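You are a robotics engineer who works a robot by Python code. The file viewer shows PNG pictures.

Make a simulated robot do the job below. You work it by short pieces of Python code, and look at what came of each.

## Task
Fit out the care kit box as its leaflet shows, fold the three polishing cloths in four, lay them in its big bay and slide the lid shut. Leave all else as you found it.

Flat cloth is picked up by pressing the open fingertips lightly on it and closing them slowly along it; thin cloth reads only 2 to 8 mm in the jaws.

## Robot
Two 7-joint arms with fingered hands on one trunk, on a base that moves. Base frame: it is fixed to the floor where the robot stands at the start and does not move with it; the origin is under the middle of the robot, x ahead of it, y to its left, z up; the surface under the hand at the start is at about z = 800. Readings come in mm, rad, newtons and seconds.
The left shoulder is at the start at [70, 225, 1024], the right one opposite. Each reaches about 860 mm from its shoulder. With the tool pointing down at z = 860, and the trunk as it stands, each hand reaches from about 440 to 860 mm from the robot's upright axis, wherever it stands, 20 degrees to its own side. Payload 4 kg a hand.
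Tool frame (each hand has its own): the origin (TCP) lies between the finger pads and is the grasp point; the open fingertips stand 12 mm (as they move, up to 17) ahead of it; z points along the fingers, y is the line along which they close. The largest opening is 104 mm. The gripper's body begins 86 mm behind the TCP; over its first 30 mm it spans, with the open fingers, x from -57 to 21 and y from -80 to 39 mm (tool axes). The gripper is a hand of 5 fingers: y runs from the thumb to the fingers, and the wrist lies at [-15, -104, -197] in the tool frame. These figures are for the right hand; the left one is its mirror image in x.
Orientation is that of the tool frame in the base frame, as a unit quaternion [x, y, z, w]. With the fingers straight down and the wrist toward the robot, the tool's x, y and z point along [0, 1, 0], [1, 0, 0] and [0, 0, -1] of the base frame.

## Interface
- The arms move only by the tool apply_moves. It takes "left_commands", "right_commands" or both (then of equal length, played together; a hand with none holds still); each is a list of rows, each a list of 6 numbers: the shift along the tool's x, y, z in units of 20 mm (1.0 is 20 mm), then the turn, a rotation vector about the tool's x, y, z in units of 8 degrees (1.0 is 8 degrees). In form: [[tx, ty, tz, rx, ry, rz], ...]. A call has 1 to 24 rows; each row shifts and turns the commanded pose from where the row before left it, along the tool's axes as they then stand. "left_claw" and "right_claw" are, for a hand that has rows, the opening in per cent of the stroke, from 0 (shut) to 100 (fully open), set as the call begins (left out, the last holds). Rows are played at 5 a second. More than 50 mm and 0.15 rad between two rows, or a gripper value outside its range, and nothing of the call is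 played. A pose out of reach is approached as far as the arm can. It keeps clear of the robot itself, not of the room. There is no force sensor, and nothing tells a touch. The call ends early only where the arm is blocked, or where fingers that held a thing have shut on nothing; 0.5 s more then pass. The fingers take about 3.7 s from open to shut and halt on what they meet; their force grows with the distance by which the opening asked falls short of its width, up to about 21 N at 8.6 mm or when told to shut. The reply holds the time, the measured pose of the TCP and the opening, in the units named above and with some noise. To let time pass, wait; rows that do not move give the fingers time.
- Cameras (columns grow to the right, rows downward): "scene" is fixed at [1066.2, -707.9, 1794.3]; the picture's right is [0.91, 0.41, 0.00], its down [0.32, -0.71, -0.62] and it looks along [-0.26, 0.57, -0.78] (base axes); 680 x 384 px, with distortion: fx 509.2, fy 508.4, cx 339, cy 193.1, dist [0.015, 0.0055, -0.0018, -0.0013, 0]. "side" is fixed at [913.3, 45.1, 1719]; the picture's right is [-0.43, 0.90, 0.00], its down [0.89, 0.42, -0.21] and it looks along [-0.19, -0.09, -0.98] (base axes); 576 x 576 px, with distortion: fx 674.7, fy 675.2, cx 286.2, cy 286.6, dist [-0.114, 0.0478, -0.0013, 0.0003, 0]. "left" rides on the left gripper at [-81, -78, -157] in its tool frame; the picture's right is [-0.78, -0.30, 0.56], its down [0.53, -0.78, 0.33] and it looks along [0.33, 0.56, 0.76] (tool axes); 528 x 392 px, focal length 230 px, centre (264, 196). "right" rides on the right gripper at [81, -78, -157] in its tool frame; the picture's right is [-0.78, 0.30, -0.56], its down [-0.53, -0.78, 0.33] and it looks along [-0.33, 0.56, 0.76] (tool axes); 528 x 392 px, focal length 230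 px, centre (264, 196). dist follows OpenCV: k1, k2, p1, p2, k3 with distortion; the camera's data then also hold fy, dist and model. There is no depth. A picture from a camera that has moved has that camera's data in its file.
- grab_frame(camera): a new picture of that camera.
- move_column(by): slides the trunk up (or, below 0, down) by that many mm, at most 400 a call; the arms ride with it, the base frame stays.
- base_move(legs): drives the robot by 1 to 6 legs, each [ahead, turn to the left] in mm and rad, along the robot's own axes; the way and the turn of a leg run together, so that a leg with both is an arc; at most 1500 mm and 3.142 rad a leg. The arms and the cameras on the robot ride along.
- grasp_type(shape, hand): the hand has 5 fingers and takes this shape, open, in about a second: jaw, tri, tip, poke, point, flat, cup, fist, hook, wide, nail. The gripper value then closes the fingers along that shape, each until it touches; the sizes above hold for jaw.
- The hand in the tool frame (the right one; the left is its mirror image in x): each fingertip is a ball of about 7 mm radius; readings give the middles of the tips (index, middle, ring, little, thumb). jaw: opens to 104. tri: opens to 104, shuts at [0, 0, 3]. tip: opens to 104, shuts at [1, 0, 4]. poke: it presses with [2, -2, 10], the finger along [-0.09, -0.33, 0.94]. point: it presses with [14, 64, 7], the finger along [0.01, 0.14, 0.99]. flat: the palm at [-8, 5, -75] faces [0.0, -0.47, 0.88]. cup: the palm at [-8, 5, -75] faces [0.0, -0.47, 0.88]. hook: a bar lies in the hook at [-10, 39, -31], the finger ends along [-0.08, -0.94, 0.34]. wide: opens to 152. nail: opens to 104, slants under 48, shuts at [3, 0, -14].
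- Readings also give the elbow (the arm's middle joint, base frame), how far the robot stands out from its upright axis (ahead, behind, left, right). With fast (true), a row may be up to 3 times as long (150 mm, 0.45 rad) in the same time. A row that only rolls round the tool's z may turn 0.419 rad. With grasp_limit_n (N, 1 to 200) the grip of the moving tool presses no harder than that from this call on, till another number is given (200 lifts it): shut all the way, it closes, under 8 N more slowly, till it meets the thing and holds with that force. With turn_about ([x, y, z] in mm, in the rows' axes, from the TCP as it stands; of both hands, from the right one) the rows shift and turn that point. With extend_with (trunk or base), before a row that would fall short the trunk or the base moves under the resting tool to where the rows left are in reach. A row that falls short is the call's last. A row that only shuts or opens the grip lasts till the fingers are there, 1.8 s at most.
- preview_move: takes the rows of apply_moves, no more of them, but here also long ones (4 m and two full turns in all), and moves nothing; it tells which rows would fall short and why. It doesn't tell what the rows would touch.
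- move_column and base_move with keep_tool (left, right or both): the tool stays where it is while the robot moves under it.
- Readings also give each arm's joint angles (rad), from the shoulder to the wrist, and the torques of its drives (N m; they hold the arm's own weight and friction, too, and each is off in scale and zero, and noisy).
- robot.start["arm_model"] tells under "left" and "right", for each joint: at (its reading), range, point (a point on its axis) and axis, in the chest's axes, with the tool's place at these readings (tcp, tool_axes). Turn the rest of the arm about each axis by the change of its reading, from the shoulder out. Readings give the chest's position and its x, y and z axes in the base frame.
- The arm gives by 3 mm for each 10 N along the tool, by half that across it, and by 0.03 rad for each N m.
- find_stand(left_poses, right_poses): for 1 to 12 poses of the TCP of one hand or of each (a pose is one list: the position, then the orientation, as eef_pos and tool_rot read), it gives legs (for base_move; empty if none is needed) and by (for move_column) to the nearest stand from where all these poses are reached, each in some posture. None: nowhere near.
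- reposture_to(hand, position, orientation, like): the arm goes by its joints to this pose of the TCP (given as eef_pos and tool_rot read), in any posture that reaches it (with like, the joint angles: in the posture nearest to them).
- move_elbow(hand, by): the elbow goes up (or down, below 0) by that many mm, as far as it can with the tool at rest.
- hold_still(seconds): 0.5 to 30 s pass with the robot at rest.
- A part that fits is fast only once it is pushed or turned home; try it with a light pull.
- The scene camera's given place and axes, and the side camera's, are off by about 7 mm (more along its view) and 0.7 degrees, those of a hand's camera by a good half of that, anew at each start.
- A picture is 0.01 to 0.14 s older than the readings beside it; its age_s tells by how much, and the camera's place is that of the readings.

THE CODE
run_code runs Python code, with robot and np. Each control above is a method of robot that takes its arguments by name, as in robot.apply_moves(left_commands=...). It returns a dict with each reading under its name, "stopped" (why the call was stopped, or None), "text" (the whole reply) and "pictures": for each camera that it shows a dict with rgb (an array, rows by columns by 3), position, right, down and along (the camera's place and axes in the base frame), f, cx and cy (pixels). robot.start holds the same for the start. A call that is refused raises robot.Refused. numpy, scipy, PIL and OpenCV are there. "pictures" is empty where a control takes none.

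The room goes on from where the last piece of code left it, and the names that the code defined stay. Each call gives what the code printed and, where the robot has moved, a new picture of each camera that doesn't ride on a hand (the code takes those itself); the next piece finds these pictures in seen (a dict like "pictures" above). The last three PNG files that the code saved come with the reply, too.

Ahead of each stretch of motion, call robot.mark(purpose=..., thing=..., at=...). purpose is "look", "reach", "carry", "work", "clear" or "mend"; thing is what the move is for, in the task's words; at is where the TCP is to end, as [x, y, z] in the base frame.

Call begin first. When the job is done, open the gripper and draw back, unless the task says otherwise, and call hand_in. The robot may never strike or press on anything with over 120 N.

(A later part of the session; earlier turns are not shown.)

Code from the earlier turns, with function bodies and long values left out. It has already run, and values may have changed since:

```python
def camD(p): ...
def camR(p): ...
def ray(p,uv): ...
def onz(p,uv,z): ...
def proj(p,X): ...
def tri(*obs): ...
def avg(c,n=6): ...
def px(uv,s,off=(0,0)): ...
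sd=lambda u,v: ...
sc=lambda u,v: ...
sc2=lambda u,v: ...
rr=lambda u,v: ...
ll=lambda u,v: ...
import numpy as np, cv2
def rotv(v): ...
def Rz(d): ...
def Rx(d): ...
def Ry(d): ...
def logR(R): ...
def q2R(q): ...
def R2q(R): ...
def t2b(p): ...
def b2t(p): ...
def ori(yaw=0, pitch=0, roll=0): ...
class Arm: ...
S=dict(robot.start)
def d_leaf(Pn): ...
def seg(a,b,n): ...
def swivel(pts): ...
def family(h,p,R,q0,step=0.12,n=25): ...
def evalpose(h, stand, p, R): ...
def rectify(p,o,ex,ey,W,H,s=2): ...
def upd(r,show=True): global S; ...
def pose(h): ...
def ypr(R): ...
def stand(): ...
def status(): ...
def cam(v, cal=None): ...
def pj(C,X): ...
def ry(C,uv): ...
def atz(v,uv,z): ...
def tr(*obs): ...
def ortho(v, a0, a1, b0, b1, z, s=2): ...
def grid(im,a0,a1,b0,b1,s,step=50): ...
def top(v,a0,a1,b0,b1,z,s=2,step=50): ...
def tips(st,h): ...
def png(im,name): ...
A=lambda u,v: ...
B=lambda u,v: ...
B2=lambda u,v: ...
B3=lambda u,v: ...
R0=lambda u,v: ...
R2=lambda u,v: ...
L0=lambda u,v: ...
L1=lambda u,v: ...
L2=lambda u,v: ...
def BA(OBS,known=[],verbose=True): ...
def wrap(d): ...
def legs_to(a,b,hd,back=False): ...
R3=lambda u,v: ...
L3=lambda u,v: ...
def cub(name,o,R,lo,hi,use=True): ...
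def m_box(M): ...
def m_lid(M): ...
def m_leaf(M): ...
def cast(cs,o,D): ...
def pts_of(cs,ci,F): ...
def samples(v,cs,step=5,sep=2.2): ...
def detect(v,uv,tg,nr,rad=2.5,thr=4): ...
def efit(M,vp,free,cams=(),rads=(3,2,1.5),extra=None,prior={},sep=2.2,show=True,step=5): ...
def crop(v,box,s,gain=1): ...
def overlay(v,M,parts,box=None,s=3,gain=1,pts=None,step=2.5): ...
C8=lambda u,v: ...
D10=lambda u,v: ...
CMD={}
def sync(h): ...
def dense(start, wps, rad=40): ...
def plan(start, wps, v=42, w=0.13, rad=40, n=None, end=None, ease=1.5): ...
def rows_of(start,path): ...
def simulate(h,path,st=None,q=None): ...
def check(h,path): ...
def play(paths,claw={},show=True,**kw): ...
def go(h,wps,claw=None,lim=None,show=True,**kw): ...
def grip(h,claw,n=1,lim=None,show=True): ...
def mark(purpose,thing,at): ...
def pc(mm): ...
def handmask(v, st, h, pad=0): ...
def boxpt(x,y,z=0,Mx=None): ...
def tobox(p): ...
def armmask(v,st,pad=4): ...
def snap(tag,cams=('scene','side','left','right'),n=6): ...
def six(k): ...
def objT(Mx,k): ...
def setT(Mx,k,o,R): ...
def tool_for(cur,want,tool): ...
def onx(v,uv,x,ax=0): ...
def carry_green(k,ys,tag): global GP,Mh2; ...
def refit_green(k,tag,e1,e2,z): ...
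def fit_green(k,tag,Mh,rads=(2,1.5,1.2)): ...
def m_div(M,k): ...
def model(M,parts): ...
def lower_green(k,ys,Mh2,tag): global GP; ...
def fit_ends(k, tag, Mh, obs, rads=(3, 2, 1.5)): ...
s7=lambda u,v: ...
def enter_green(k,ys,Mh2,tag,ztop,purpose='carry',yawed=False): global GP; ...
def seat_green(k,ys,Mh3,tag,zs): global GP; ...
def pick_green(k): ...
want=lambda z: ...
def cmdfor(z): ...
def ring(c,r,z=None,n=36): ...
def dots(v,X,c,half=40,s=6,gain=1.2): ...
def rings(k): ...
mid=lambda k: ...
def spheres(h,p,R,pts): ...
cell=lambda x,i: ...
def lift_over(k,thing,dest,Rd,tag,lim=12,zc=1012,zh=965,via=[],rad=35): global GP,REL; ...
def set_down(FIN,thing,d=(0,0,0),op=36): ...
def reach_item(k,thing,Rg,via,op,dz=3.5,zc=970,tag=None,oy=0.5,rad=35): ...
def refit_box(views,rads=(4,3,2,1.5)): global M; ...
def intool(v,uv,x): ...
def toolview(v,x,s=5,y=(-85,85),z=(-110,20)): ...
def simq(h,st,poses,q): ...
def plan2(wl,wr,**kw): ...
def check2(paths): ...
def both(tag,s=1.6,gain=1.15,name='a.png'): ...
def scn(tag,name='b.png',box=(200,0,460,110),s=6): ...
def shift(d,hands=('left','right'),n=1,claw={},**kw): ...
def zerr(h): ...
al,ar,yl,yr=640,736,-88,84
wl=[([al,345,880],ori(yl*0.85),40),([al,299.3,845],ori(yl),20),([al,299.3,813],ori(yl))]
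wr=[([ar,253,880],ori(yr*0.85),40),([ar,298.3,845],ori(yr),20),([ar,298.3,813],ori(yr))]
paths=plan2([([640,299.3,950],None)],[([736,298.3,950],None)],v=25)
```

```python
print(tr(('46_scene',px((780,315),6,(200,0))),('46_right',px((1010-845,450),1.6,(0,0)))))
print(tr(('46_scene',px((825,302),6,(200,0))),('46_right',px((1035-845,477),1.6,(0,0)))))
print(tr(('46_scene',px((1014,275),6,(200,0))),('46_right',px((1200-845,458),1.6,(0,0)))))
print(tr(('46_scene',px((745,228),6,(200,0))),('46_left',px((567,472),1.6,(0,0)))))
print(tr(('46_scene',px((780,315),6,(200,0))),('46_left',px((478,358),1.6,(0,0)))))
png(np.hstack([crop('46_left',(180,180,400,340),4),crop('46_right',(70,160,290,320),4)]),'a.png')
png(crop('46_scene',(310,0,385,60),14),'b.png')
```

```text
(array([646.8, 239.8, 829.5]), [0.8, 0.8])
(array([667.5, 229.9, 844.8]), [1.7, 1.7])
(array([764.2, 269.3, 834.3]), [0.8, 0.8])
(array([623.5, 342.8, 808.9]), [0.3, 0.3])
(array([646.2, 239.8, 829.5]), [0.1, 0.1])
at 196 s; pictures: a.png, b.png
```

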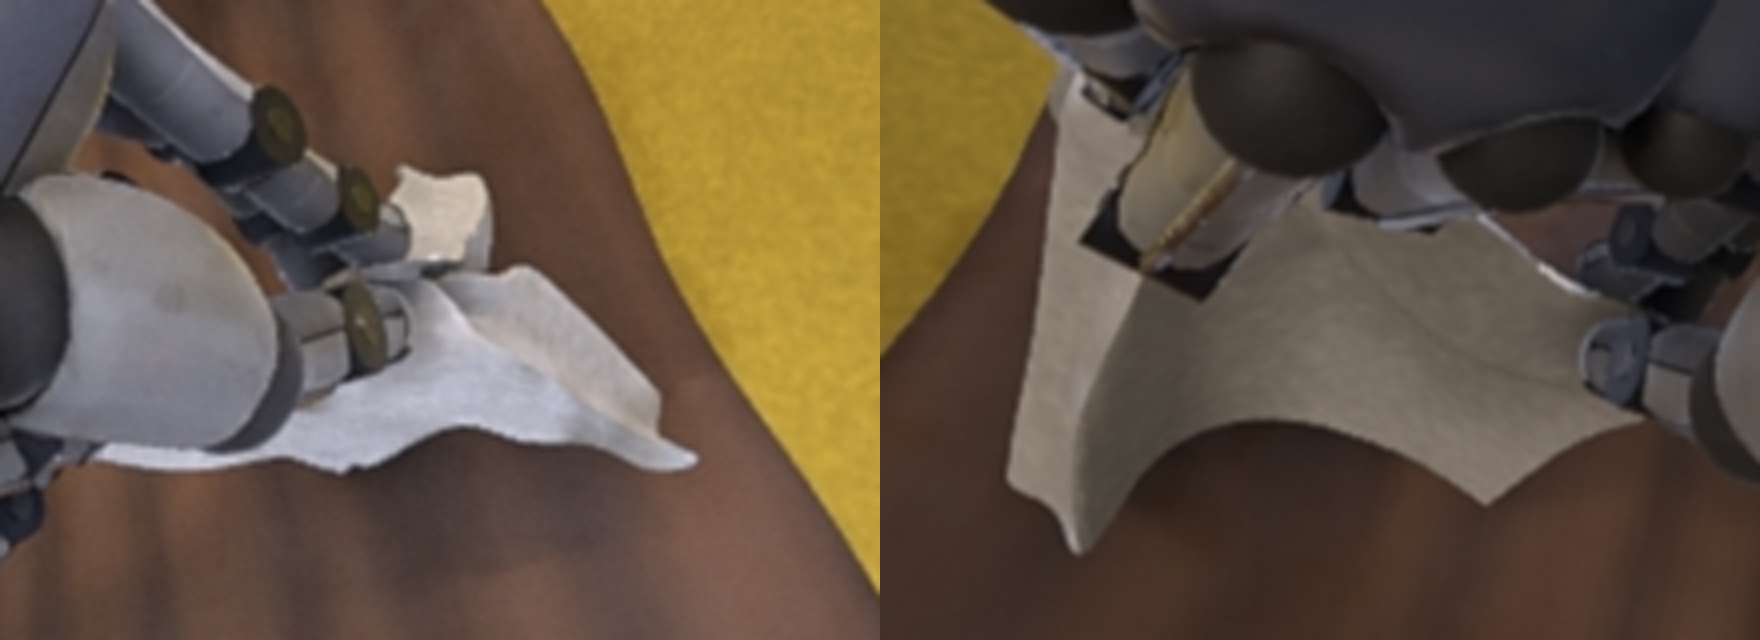

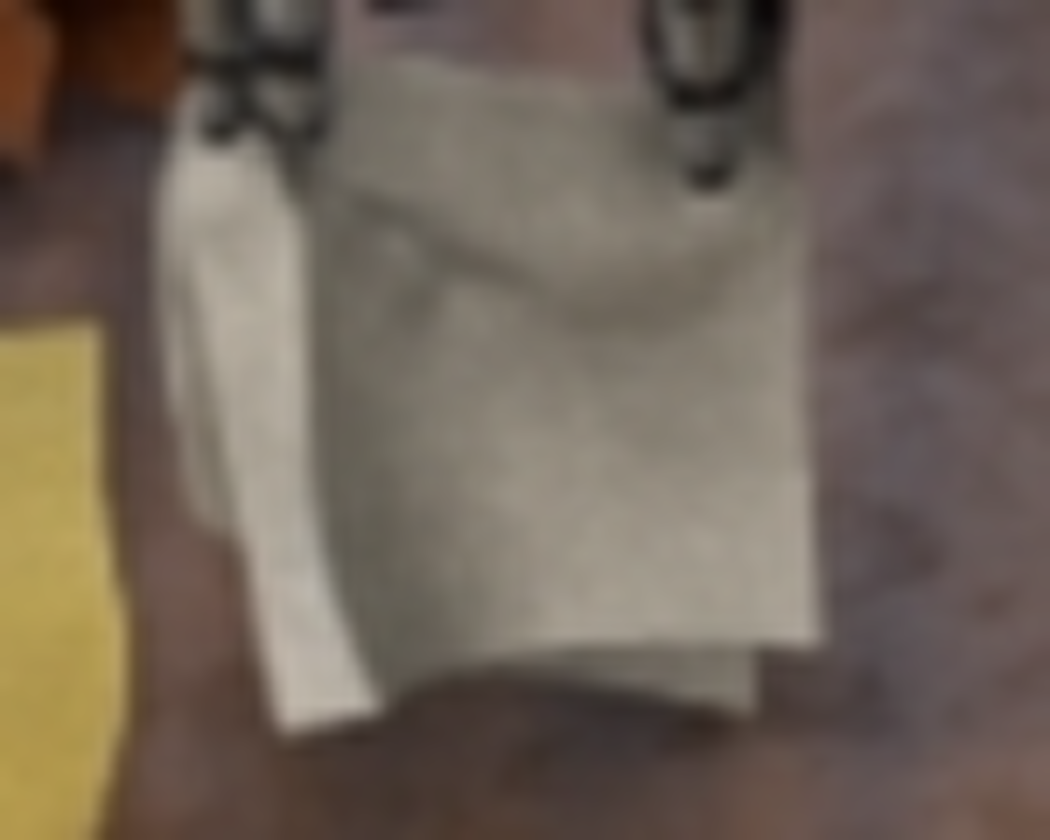

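```python
mark('work','white cloth',[688,150,826])
paths=plan2([([640,285,945],ori(-88,-28))],[([736,284,945],ori(86,28))],v=20,w=0.11)
ok=check2(paths)
for h,a,y,p in [('left',640,-88,-28),('right',736,86,28)]:
    q=simulate(h,paths[h]); simulate(h,plan(paths[h][-1],[([a,130,828],ori(y,p*0.8))],v=16),q=q)
```

```text
sim left rows 6 ikerr 0.000 leaflet 446 swivel 97..108 (end 108) reach 524 limit 0.52 q [1.57, 0.12, -1.96, 1.35, 1.72, -1.05, -0.38]
sim right rows 6 ikerr 0.000 leaflet 97 swivel 77..94 (end 77) reach 569 limit 0.51 q [1.05, 0.48, -1.33, 1.09, 2.35, -0.85, -1.48]
preview: ['every row is in reach']
sim left rows 6 ikerr 0.000 leaflet 446 swivel 97..108 (end 108) reach 524 limit 0.52 q [1.57, 0.12, -1.96, 1.35, 1.72, -1.05, -0.38]
sim left rows 14 ikerr 0.058 leaflet 322 swivel 92..108 (end 92) reach 629 limit 0.02 q [1.16, -0.38, -1.87, 0.52, 1.65, -0.98, -0.65]
sim right rows 6 ikerr 0.000 leaflet 97 swivel 77..94 (end 77) reach 569 limit 0.51 q [1.05, 0.48, -1.33, 1.09, 2.35, -0.85, -1.48]
sim right rows 14 ikerr 0.000 leaflet 74 swivel 77..81 (end 81) reach 623 limit 0.45 q [0.93, 0.48, -1.27, 0.61, 2.41, -1.17, -1.89]
at 196 s; pictures: scene, side
```

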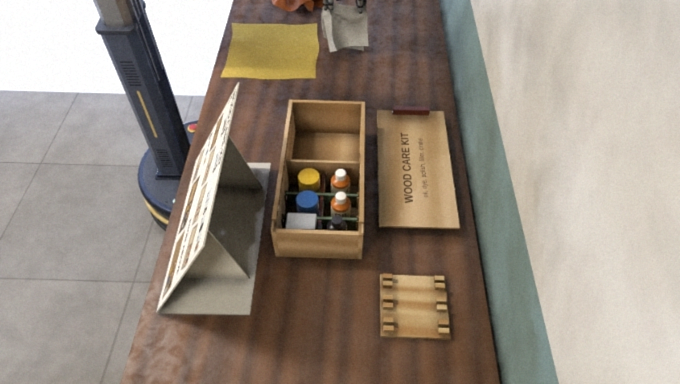

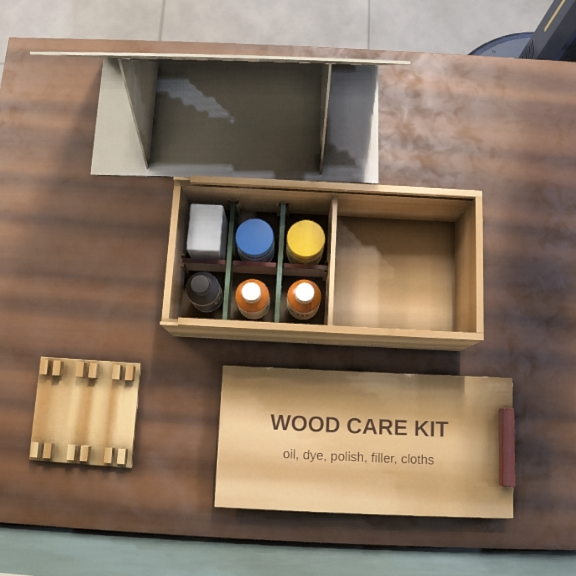

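```python
paths=plan2([([640,299,945],ori(-88,-28))],[([736,298,945],ori(86,28))],v=20,w=0.11)
play(paths)
both('47'); png(crop('47_scene',(300,0,395,70),12),'b.png')
```

```text
t 197.6 stand [ 137.2  286.1    2.1 1290.6]
  left [640.5 299.2 945.9] [-88.  -28.   -0.1] err [0.5 0.2 0.9] [-0.  0.  0.] w 0.0 elb [ 526.7  557.4 1284. ] q [1.57, 0.16, -1.96, 1.38, 1.71, -1.04, -0.39]
  right [736.2 298.3 945.6] [85.9 28.2  0.5] err [0.2 0.3 0.6] [0.2 0.4 0.1] w 0.0 elb [ 486.   -52.8 1141. ] q [1.04, 0.45, -1.3, 1.07, 2.31, -0.85, -1.45]
at 199 s; pictures: scene, side, a.png, b.png
```

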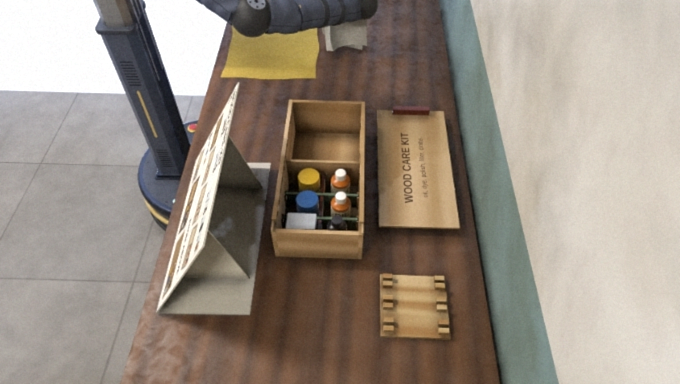

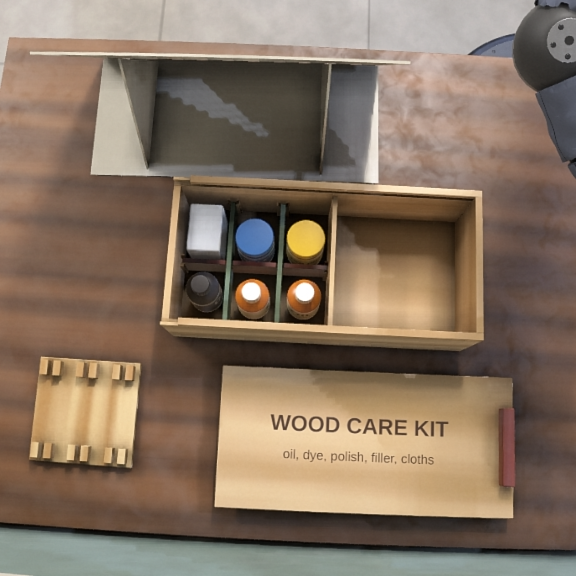

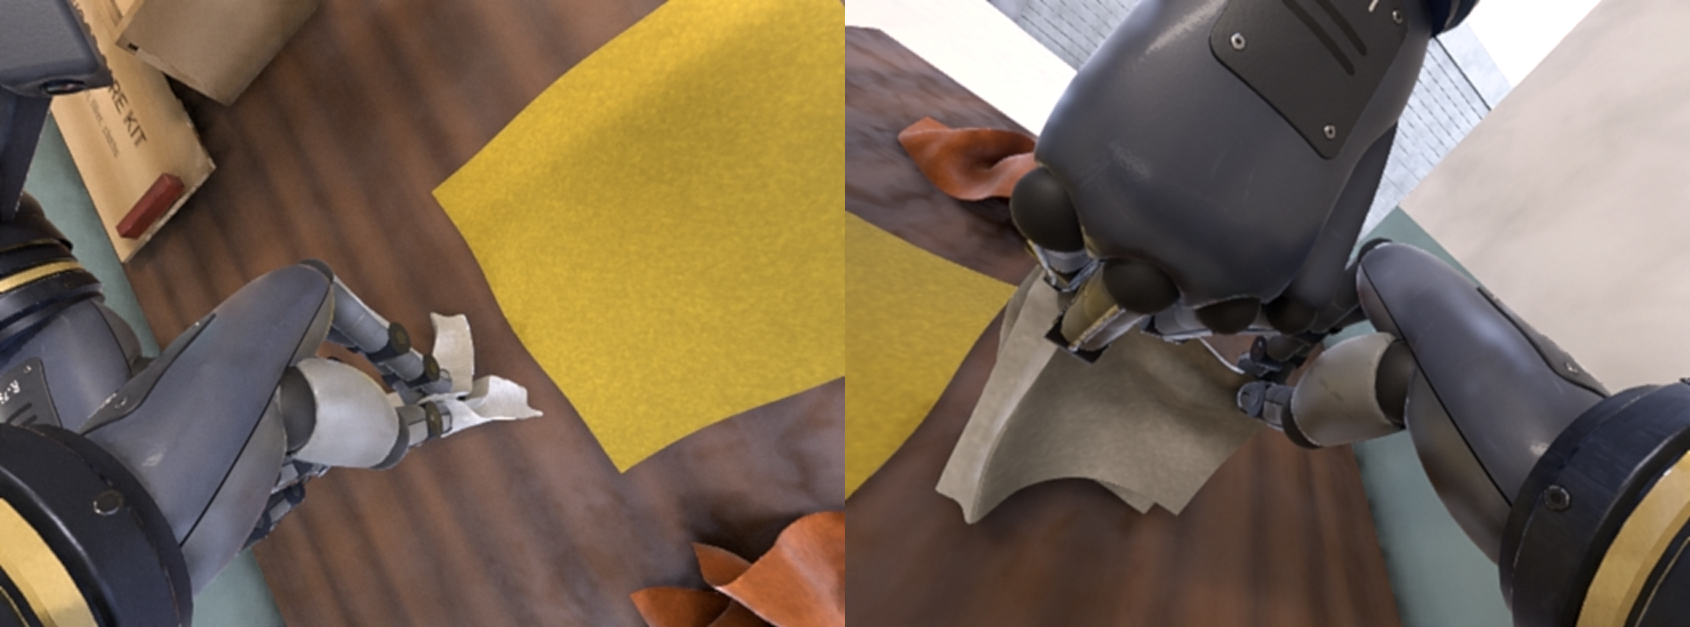

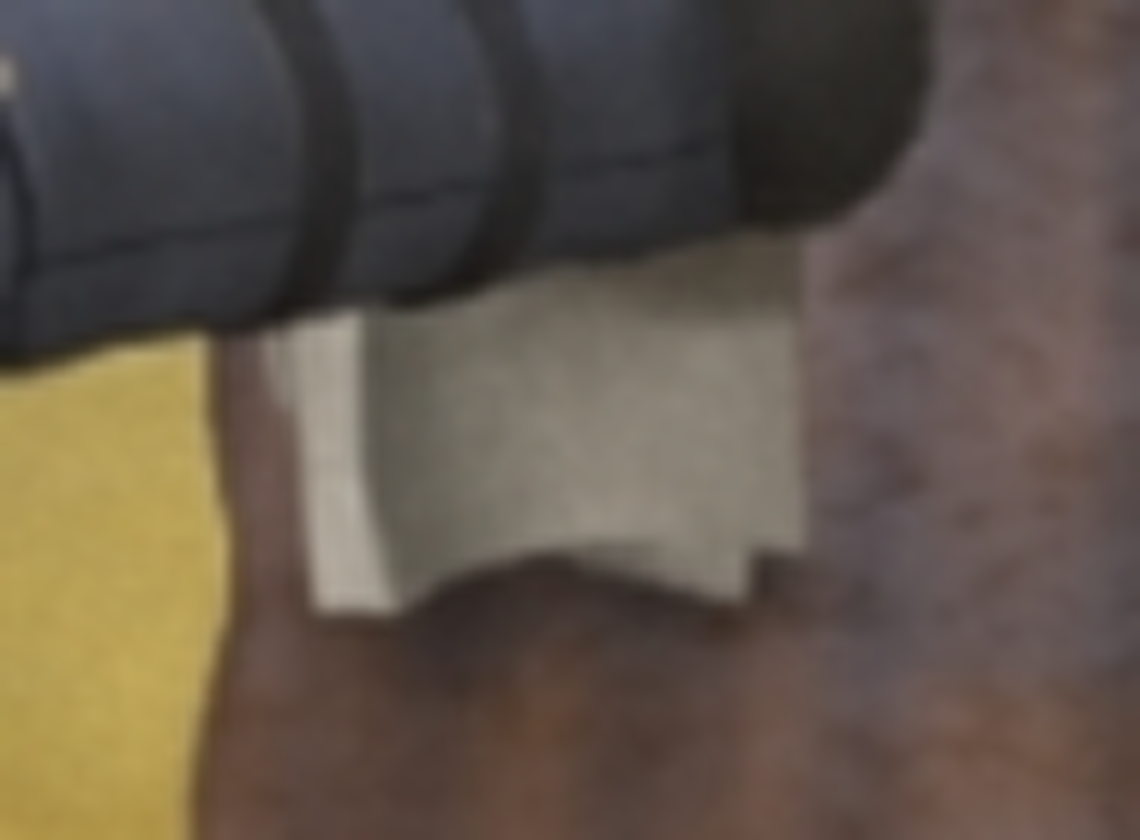

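```python
sc=lambda uv:('47_scene',px(uv,12,(300,0))); rr=lambda uv:('47_right',px((uv[0]-845,uv[1]),1.6,(0,0))); ll=lambda uv:('47_left',px(uv,1.6,(0,0)))
print(tr(sc((312,612)),rr((936,489)),ll((464,316))))
print(tr(sc((400,612)),rr((968,523)),ll((432,314))))
print(tr(sc((805,553)),rr((1174,514))))
print(tr(sc((745,605)),rr((1144,514))))
print(tr(sc((280,405)),ll((527,392))),tr(sc((280,405)),ll((542,413))))
for z in (810,820,830): print(atz(*ll((542,413)),z),atz(*ll((527,392)),z))
```

```text
(array([633.5, 266.1, 815.8]), [1.1, 0.7, 0.5])
(array([654.6, 251.3, 826.6]), [1.1, 0.8, 0.4])
(array([759.4, 287.9, 820.3]), [0.5, 0.5])
(array([745.3, 291.2, 802.4]), [0.6, 0.6])
(array([620.3, 344. , 823.5]), [0.4, 0.4]) (array([620.4, 366.7, 808.6]), [1.1, 1.1])
[621.2 366.7 810. ] [622.8 346.5 810. ]
[619.1 364.2 820. ] [620.6 344.6 820. ]
[617.  361.6 830. ] [618.5 342.7 830. ]
at 199 s; pictures: none, as the robot has not moved
```

```python
mark('work','white cloth',[688,100,828])
wl=[([640,280,928],ori(-88,-28),15),([640,190,868],ori(-88,-16),30),([640,140,840],ori(-88,-6),20),([640,100,828],ori(-88,0))]
wr=[([736,279,928],ori(86,28),15),([736,189,868],ori(86,24),30),([736,139,840],ori(86,18),20),([736,99,828],ori(86,14))]
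paths=plan2(wl,wr,v=16)
if check2(paths): play(paths)
both('48'); png(crop('48_scene',(290,20,400,110),10),'b.png')
```

```text
sim left rows 17 ikerr 0.000 leaflet 337 swivel 85..108 (end 85) reach 609 limit 0.20 q [1.11, -0.2, -1.76, 0.77, 1.8, -0.67, -0.82]
sim right rows 17 ikerr 0.000 leaflet 70 swivel 75..84 (end 84) reach 614 limit 0.52 q [0.97, 0.55, -1.32, 0.71, 2.28, -1.11, -1.77]
preview: ['every row is in reach']
t 203.4 stand [ 137.1  285.4    2.1 1290.2]
  left [640.7  98.9 828.2] [-87.9  -0.2   0. ] err [ 0.7 -1.1  0.2] [ 0.2 -0.   0.1] w 0.0 elb [ 474.3  439.5 1124. ] q [1.02, -0.2, -1.55, 0.76, 1.56, -0.77, -0.8]
  right [735.6  99.4 827.3] [85.8 14.2  0.3] err [-0.4  0.4 -0.7] [ 0.2  0.2 -0.1] w 0.0 elb [ 463.1  -84.5 1129. ] q [0.97, 0.55, -1.32, 0.71, 2.29, -1.11, -1.77]
at 203 s; pictures: scene, side, a.png, b.png
```

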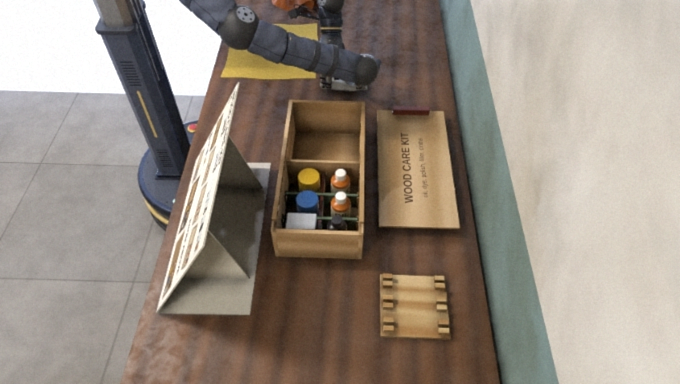

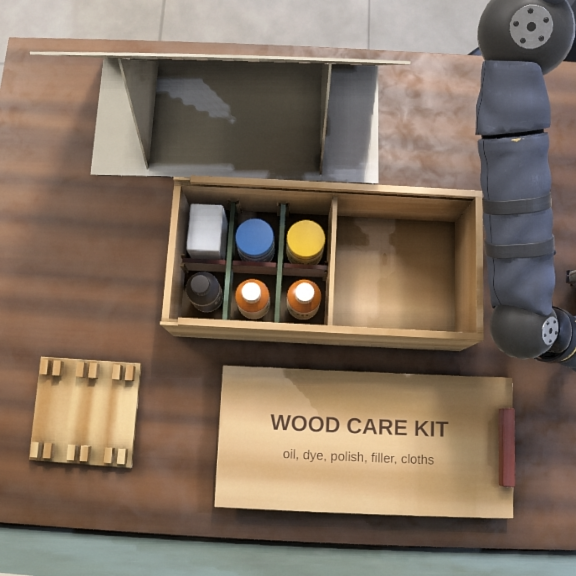

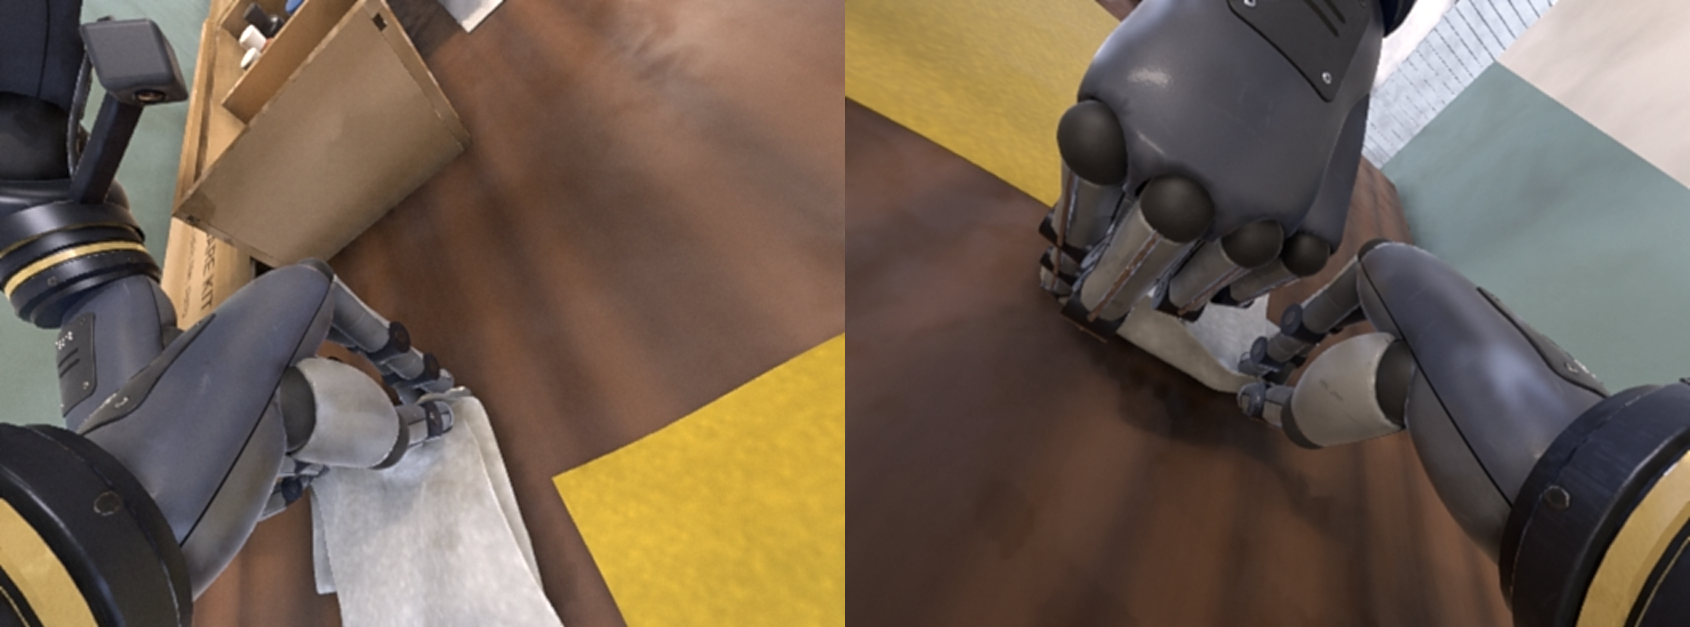

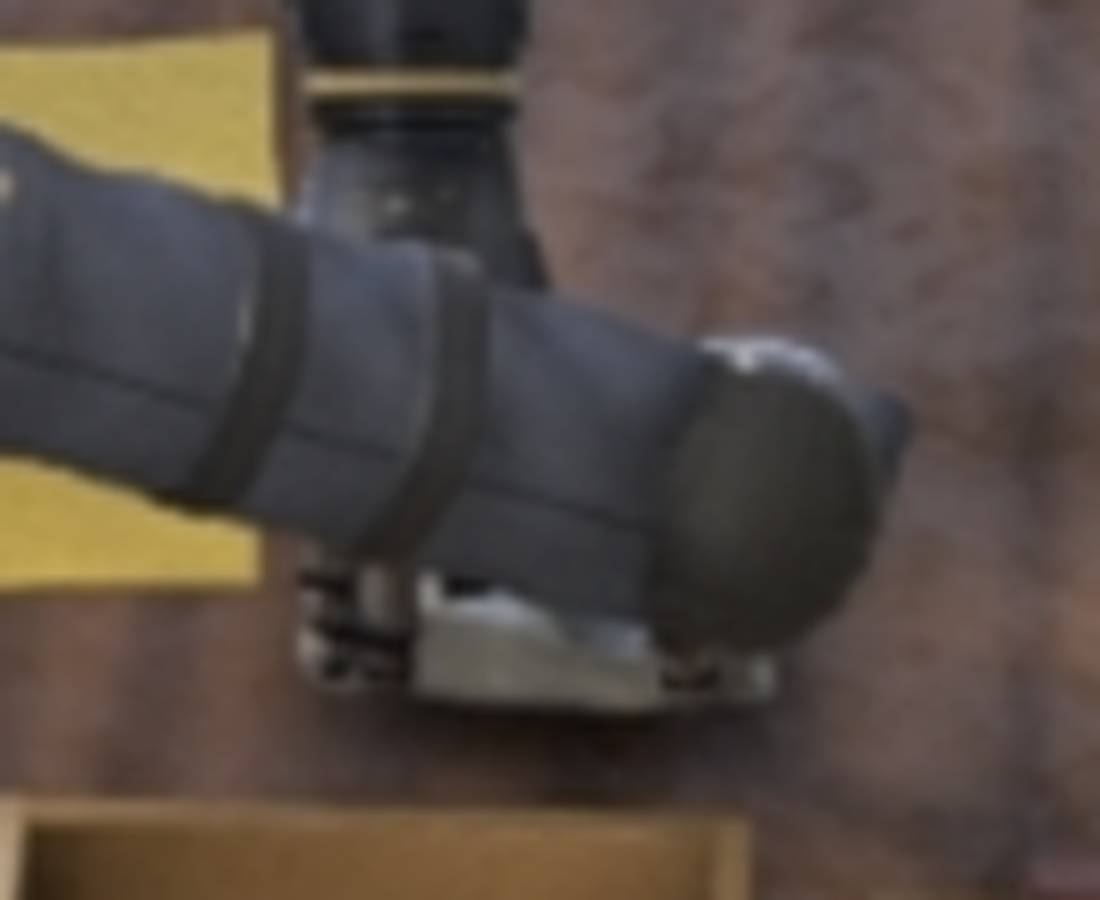

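```python
mark('clear','white cloth',[640,200,915])
shift([0,-4,0],n=5,claw={'left':pc(34),'right':pc(34)})
wl=[([640,96,865],ori(-86,0),25),([560,330,915],ori(-35,0))]
wr=[([736,92,865],ori(84,12),25),([600,95,915],ori(35,4))]
paths=plan2(wl,wr,v=36)
ok=check2(paths)
ql=simulate('left',paths['left']);qr=simulate('right',paths['right'])
for h,q,p,y in [('left',ql,(452.5,407),-6),('right',qr,(461.5,163),10)]:
    pa=plan(paths[h][-1],[([p[0],p[1],850],ori(y),25),([p[0],p[1],812],ori(y))]); q=simulate(h,pa,q=q)
    pb=plan(pa[-1],[([p[0]+20,p[1],880],ori(y),25),([p[0]+125,p[1],952],ori(y))]); q=simulate(h,pb,q=q)
    pc_=plan(pb[-1],[([p[0]-20,p[1],825],ori(y,20))]); q=simulate(h,pc_,q=q)
```

```text
t 205.4 stand [ 137.1  285.7    2.1 1290.2]
  left [640.7  95.5 827.9] [-87.9  -0.1   0. ] err [ 0.7 -0.5 -0.1] [ 0.1 -0.   0.1] w 35.2 elb [ 473.4  434.4 1124. ] q [1.02, -0.21, -1.55, 0.74, 1.56, -0.77, -0.81]
  right [736.4  96.2 827.5] [85.8 14.2  0.3] err [ 0.4  1.2 -0.5] [ 0.2  0.2 -0.1] w 35.5 elb [ 463.5  -83.5 1129. ] q [0.97, 0.55, -1.32, 0.69, 2.29, -1.12, -1.78]
sim left rows 10 ikerr 0.000 leaflet 329 swivel 72..83 (end 79) reach 605 limit 0.22 q [1.03, 0.65, -1.6, 2.1, 0.49, -1.08, 0.99]
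sim right rows 10 ikerr 0.000 leaflet 49 swivel 85..104 (end 97) reach 608 limit 0.41 q [1.06, 1.17, -1.63, 2.1, 0.61, -0.63, 0.76]
preview: ['every row is in reach']
sim left rows 10 ikerr 0.000 leaflet 329 swivel 72..83 (end 79) reach 605 limit 0.22 q [1.03, 0.65, -1.6, 2.1, 0.49, -1.08, 0.99]
sim right rows 10 ikerr 0.000 leaflet 49 swivel 85..104 (end 97) reach 608 limit 0.41 q [1.06, 1.17, -1.63, 2.1, 0.61, -0.63, 0.76]
sim left rows 7 ikerr 0.000 leaflet 478 swivel 69..79 (end 69) reach 347 limit 0.22 q [0.6, 0.77, -1.69, 2.19, -0.14, -1.34, 1.57]
sim left rows 7 ikerr 0.000 leaflet 497 swivel 69..76 (end 76) reach 322 limit 0.17 q [0.96, 0.76, -1.43, 2.22, 0.43, -1.42, 1.31]
sim left rows 7 ikerr 0.000 leaflet 498 swivel 53..75 (end 53) reach 332 limit 0.20 q [0.43, 0.79, -1.81, 2.18, -0.75, -1.43, 1.75]
sim right rows 7 ikerr 0.000 leaflet 71 swivel 73..97 (end 73) reach 346 limit 0.19 q [0.54, 0.86, -1.64, 2.21, -0.16, -1.28, 1.54]
sim right rows 7 ikerr 0.000 leaflet 57 swivel 73..78 (end 78) reach 316 limit 0.15 q [0.93, 0.87, -1.39, 2.25, 0.45, -1.35, 1.26]
sim right rows 7 ikerr 0.000 leaflet 58 swivel 59..78 (end 59) reach 327 limit 0.17 q [0.35, 0.87, -1.73, 2.2, -0.79, -1.34, 1.75]
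at 205 s; pictures: scene, side
```

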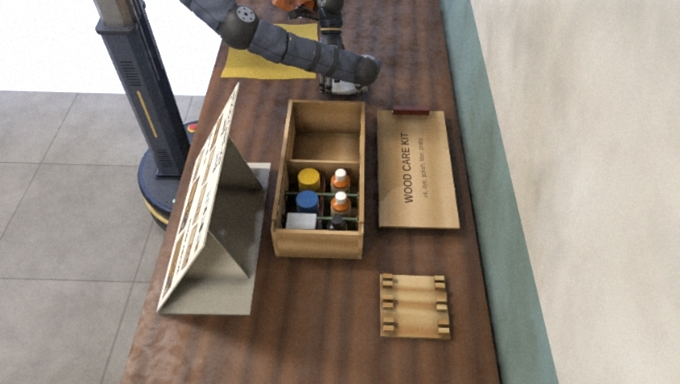

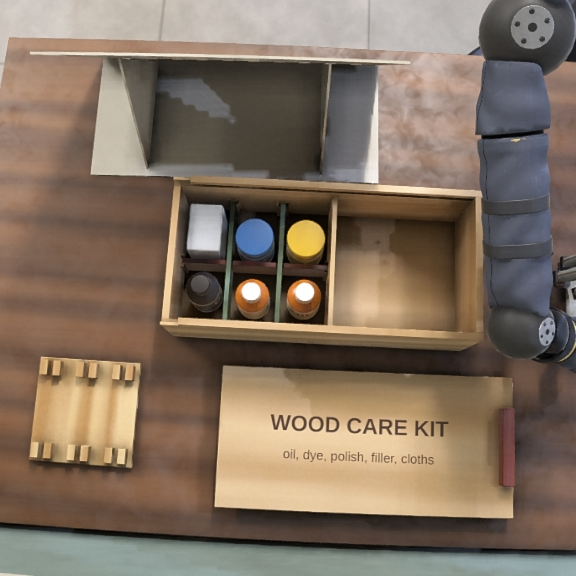

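```python
mark('reach','yellow cloth',[457,285,812])
play(paths)
both('49'); png(crop('49_scene',(290,20,400,110),10),'b.png')
```

```text
t 207.8 stand [ 137.2  285.3    2.1 1291.2]
  left [560.7 329.3 915.9] [-34.8   0.3   0. ] err [ 0.7 -0.7  0.9] [-0.2 -0.3  0.2] w 35.2 elb [ 421.4  705.2 1140. ] q [0.99, 0.65, -1.55, 2.1, 0.48, -1.1, 0.96]
  right [600.9  94.8 915.2] [35.   4.1  0.2] err [ 0.9 -0.2  0.2] [ 0.3  0.  -0. ] w 35.5 elb [ 351.5 -227.6 1213. ] q [1.02, 1.17, -1.58, 2.1, 0.62, -0.63, 0.74]
at 208 s; pictures: scene, side, a.png, b.png
```

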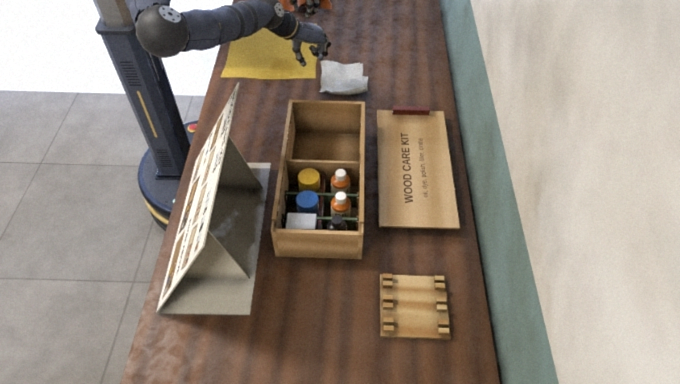

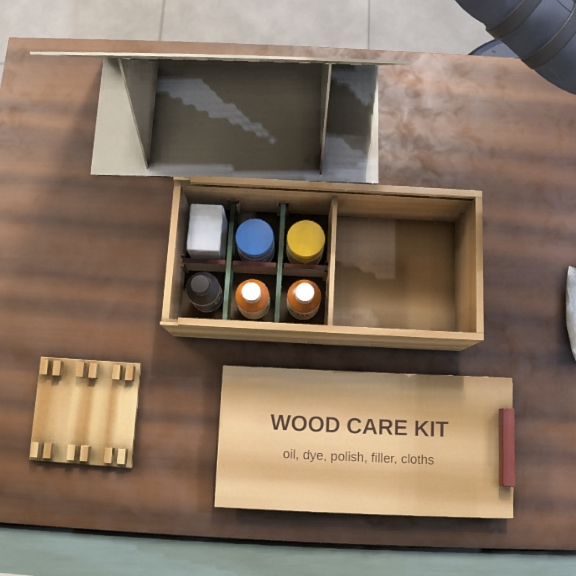

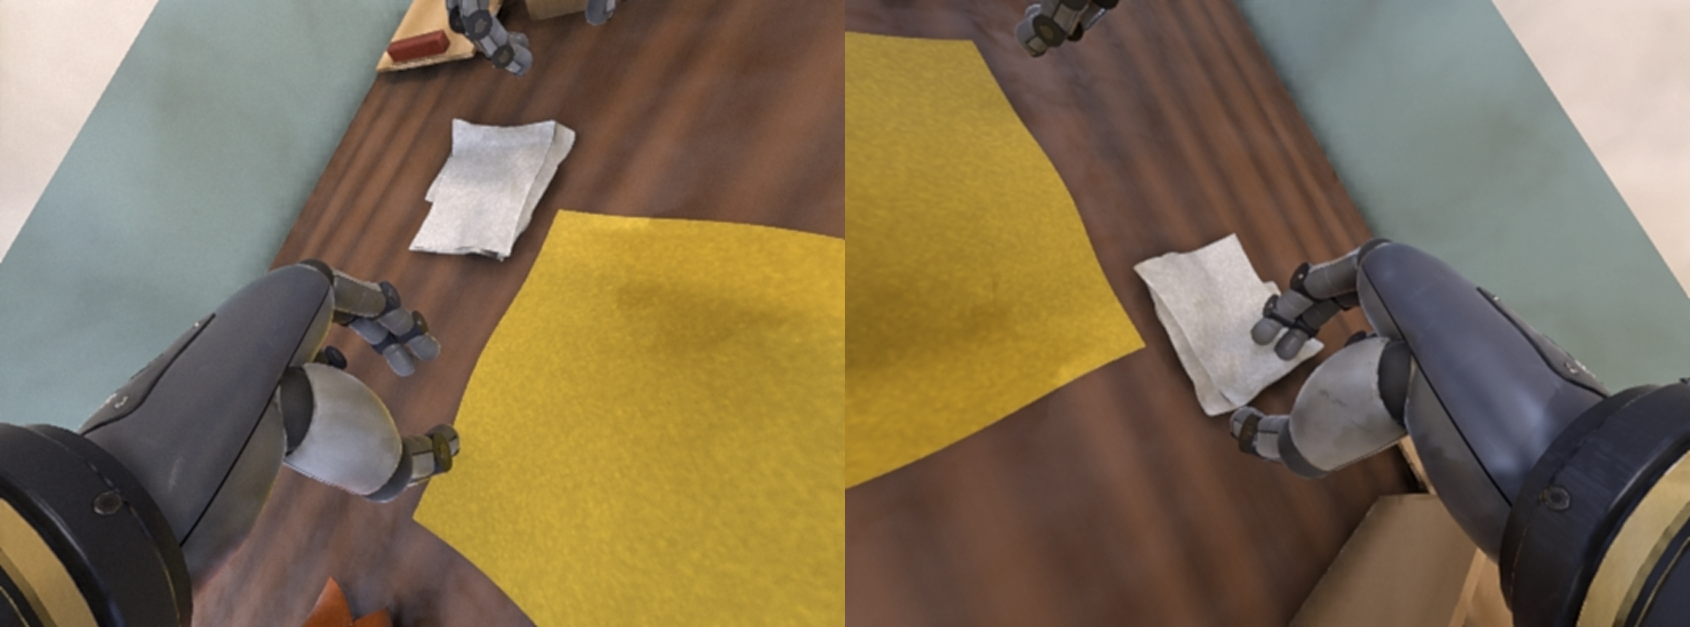

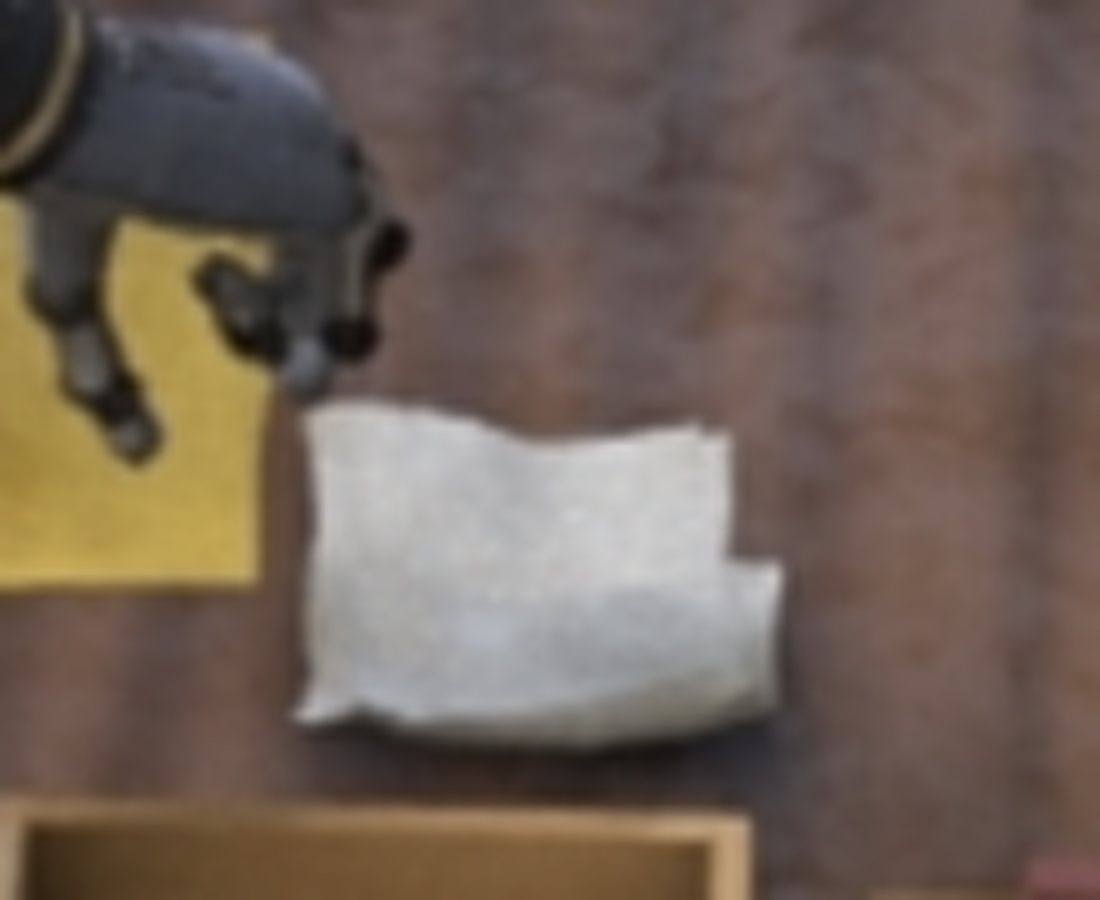

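```python
ims=[top(v,580,800,50,270,808,2.5,20) for v in ['49_left','49_right','49_scene']]
png(np.hstack(ims),'a.png')
png(np.hstack([crop('49_left',(245,60,375,175),7),crop('49_right',(175,140,305,255),7)]),'b.png')
```

```text
at 208 s; pictures: a.png, b.png
```

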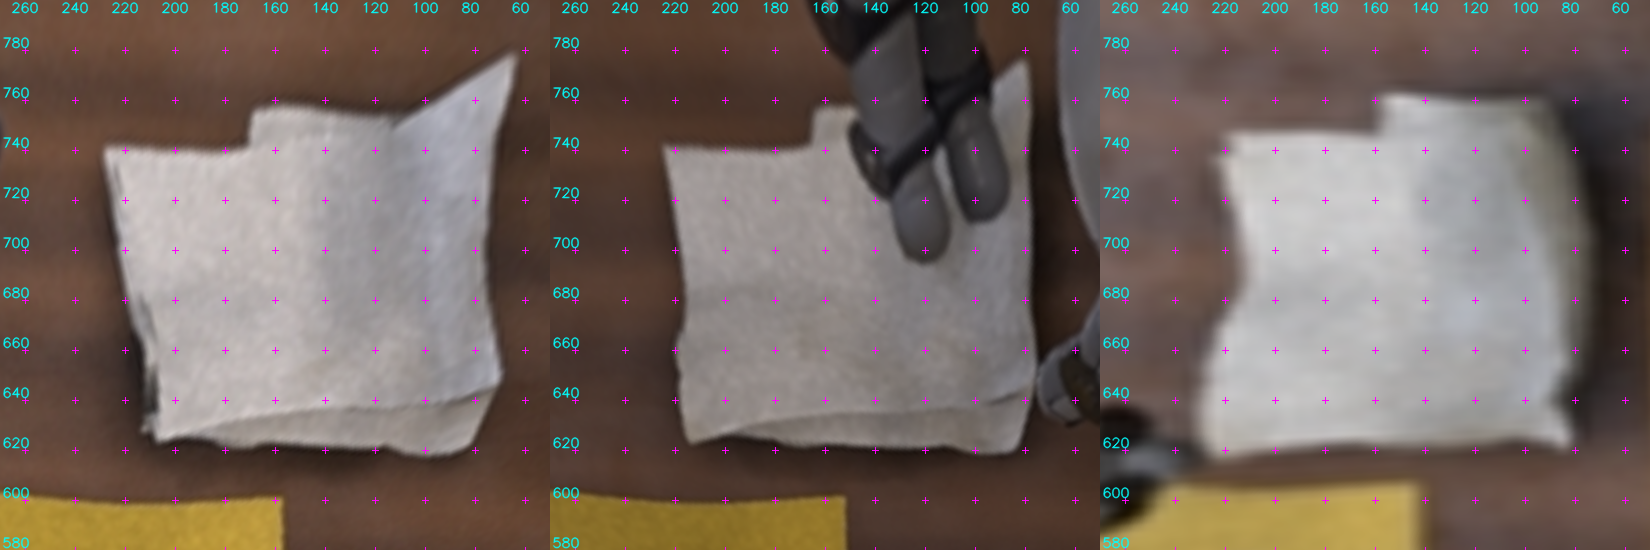

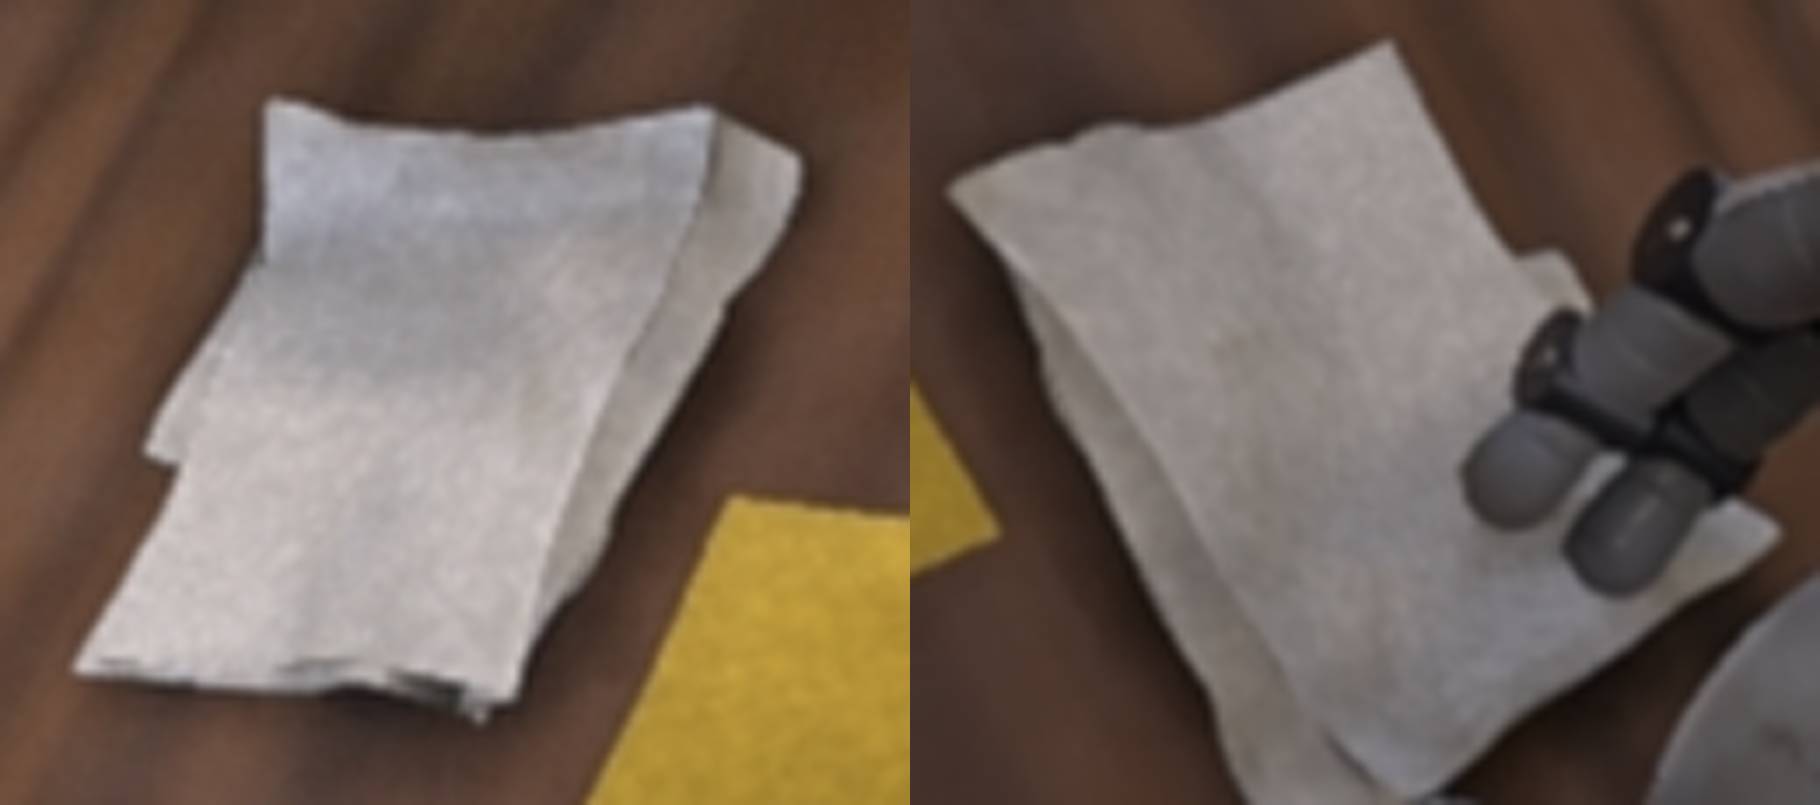

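```python
yl,yr=-6,10
wl=[([456,403,850],ori(yl),25),([452.5,407.5,812.3],ori(yl))]
wr=[([466,160,850],ori(yr),25),([461.5,162.5,812.3],ori(yr))]
paths=plan2(wl,wr,v=32,end=(12,7))
if check2(paths): play(paths,{'left':pc(32),'right':pc(32)})
both('50'); scn('50'); print(tips(S,'left'),tips(S,'right'))
```

```text
sim left rows 11 ikerr 0.000 leaflet 477 swivel 66..76 (end 67) reach 348 limit 0.23 q [0.55, 0.78, -1.65, 2.19, -0.15, -1.33, 1.54]
sim right rows 11 ikerr 0.000 leaflet 75 swivel 71..96 (end 71) reach 348 limit 0.20 q [0.51, 0.86, -1.6, 2.21, -0.16, -1.27, 1.51]
preview: ['every row is in reach']
t 210.3 stand [ 137.   285.8    2.1 1290.2]
  left [453.2 406.2 812.9] [-6.1 -0.1 -0.1] err [ 0.7 -1.3  0.6] [-0.1  0.1 -0.1] w 33.0 elb [ 319.7  734.5 1076. ] q [0.55, 0.78, -1.63, 2.19, -0.14, -1.34, 1.52]
  right [462.1 162.9 813. ] [10.  -0.2  0.1] err [0.6 0.4 0.7] [0.1 0.2 0. ] w 33.0 elb [ 334.5 -169.6 1088. ] q [0.5, 0.86, -1.58, 2.21, -0.15, -1.27, 1.5]
[[475.6 396.3 809.8]
 [476.9 413.2 809.2]
 [449.2 431.5 868.7]
 [449.6 443.7 875.2]
 [429.9 408.1 809.9]] [[482.2 175.7 809.7]
 [486.5 158.1 808.6]
 [459.7 136.7 867.5]
 [461.  125.5 874.5]
 [438.2 158.9 810.2]]
at 210 s; pictures: scene, side, a.png, b.png
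```

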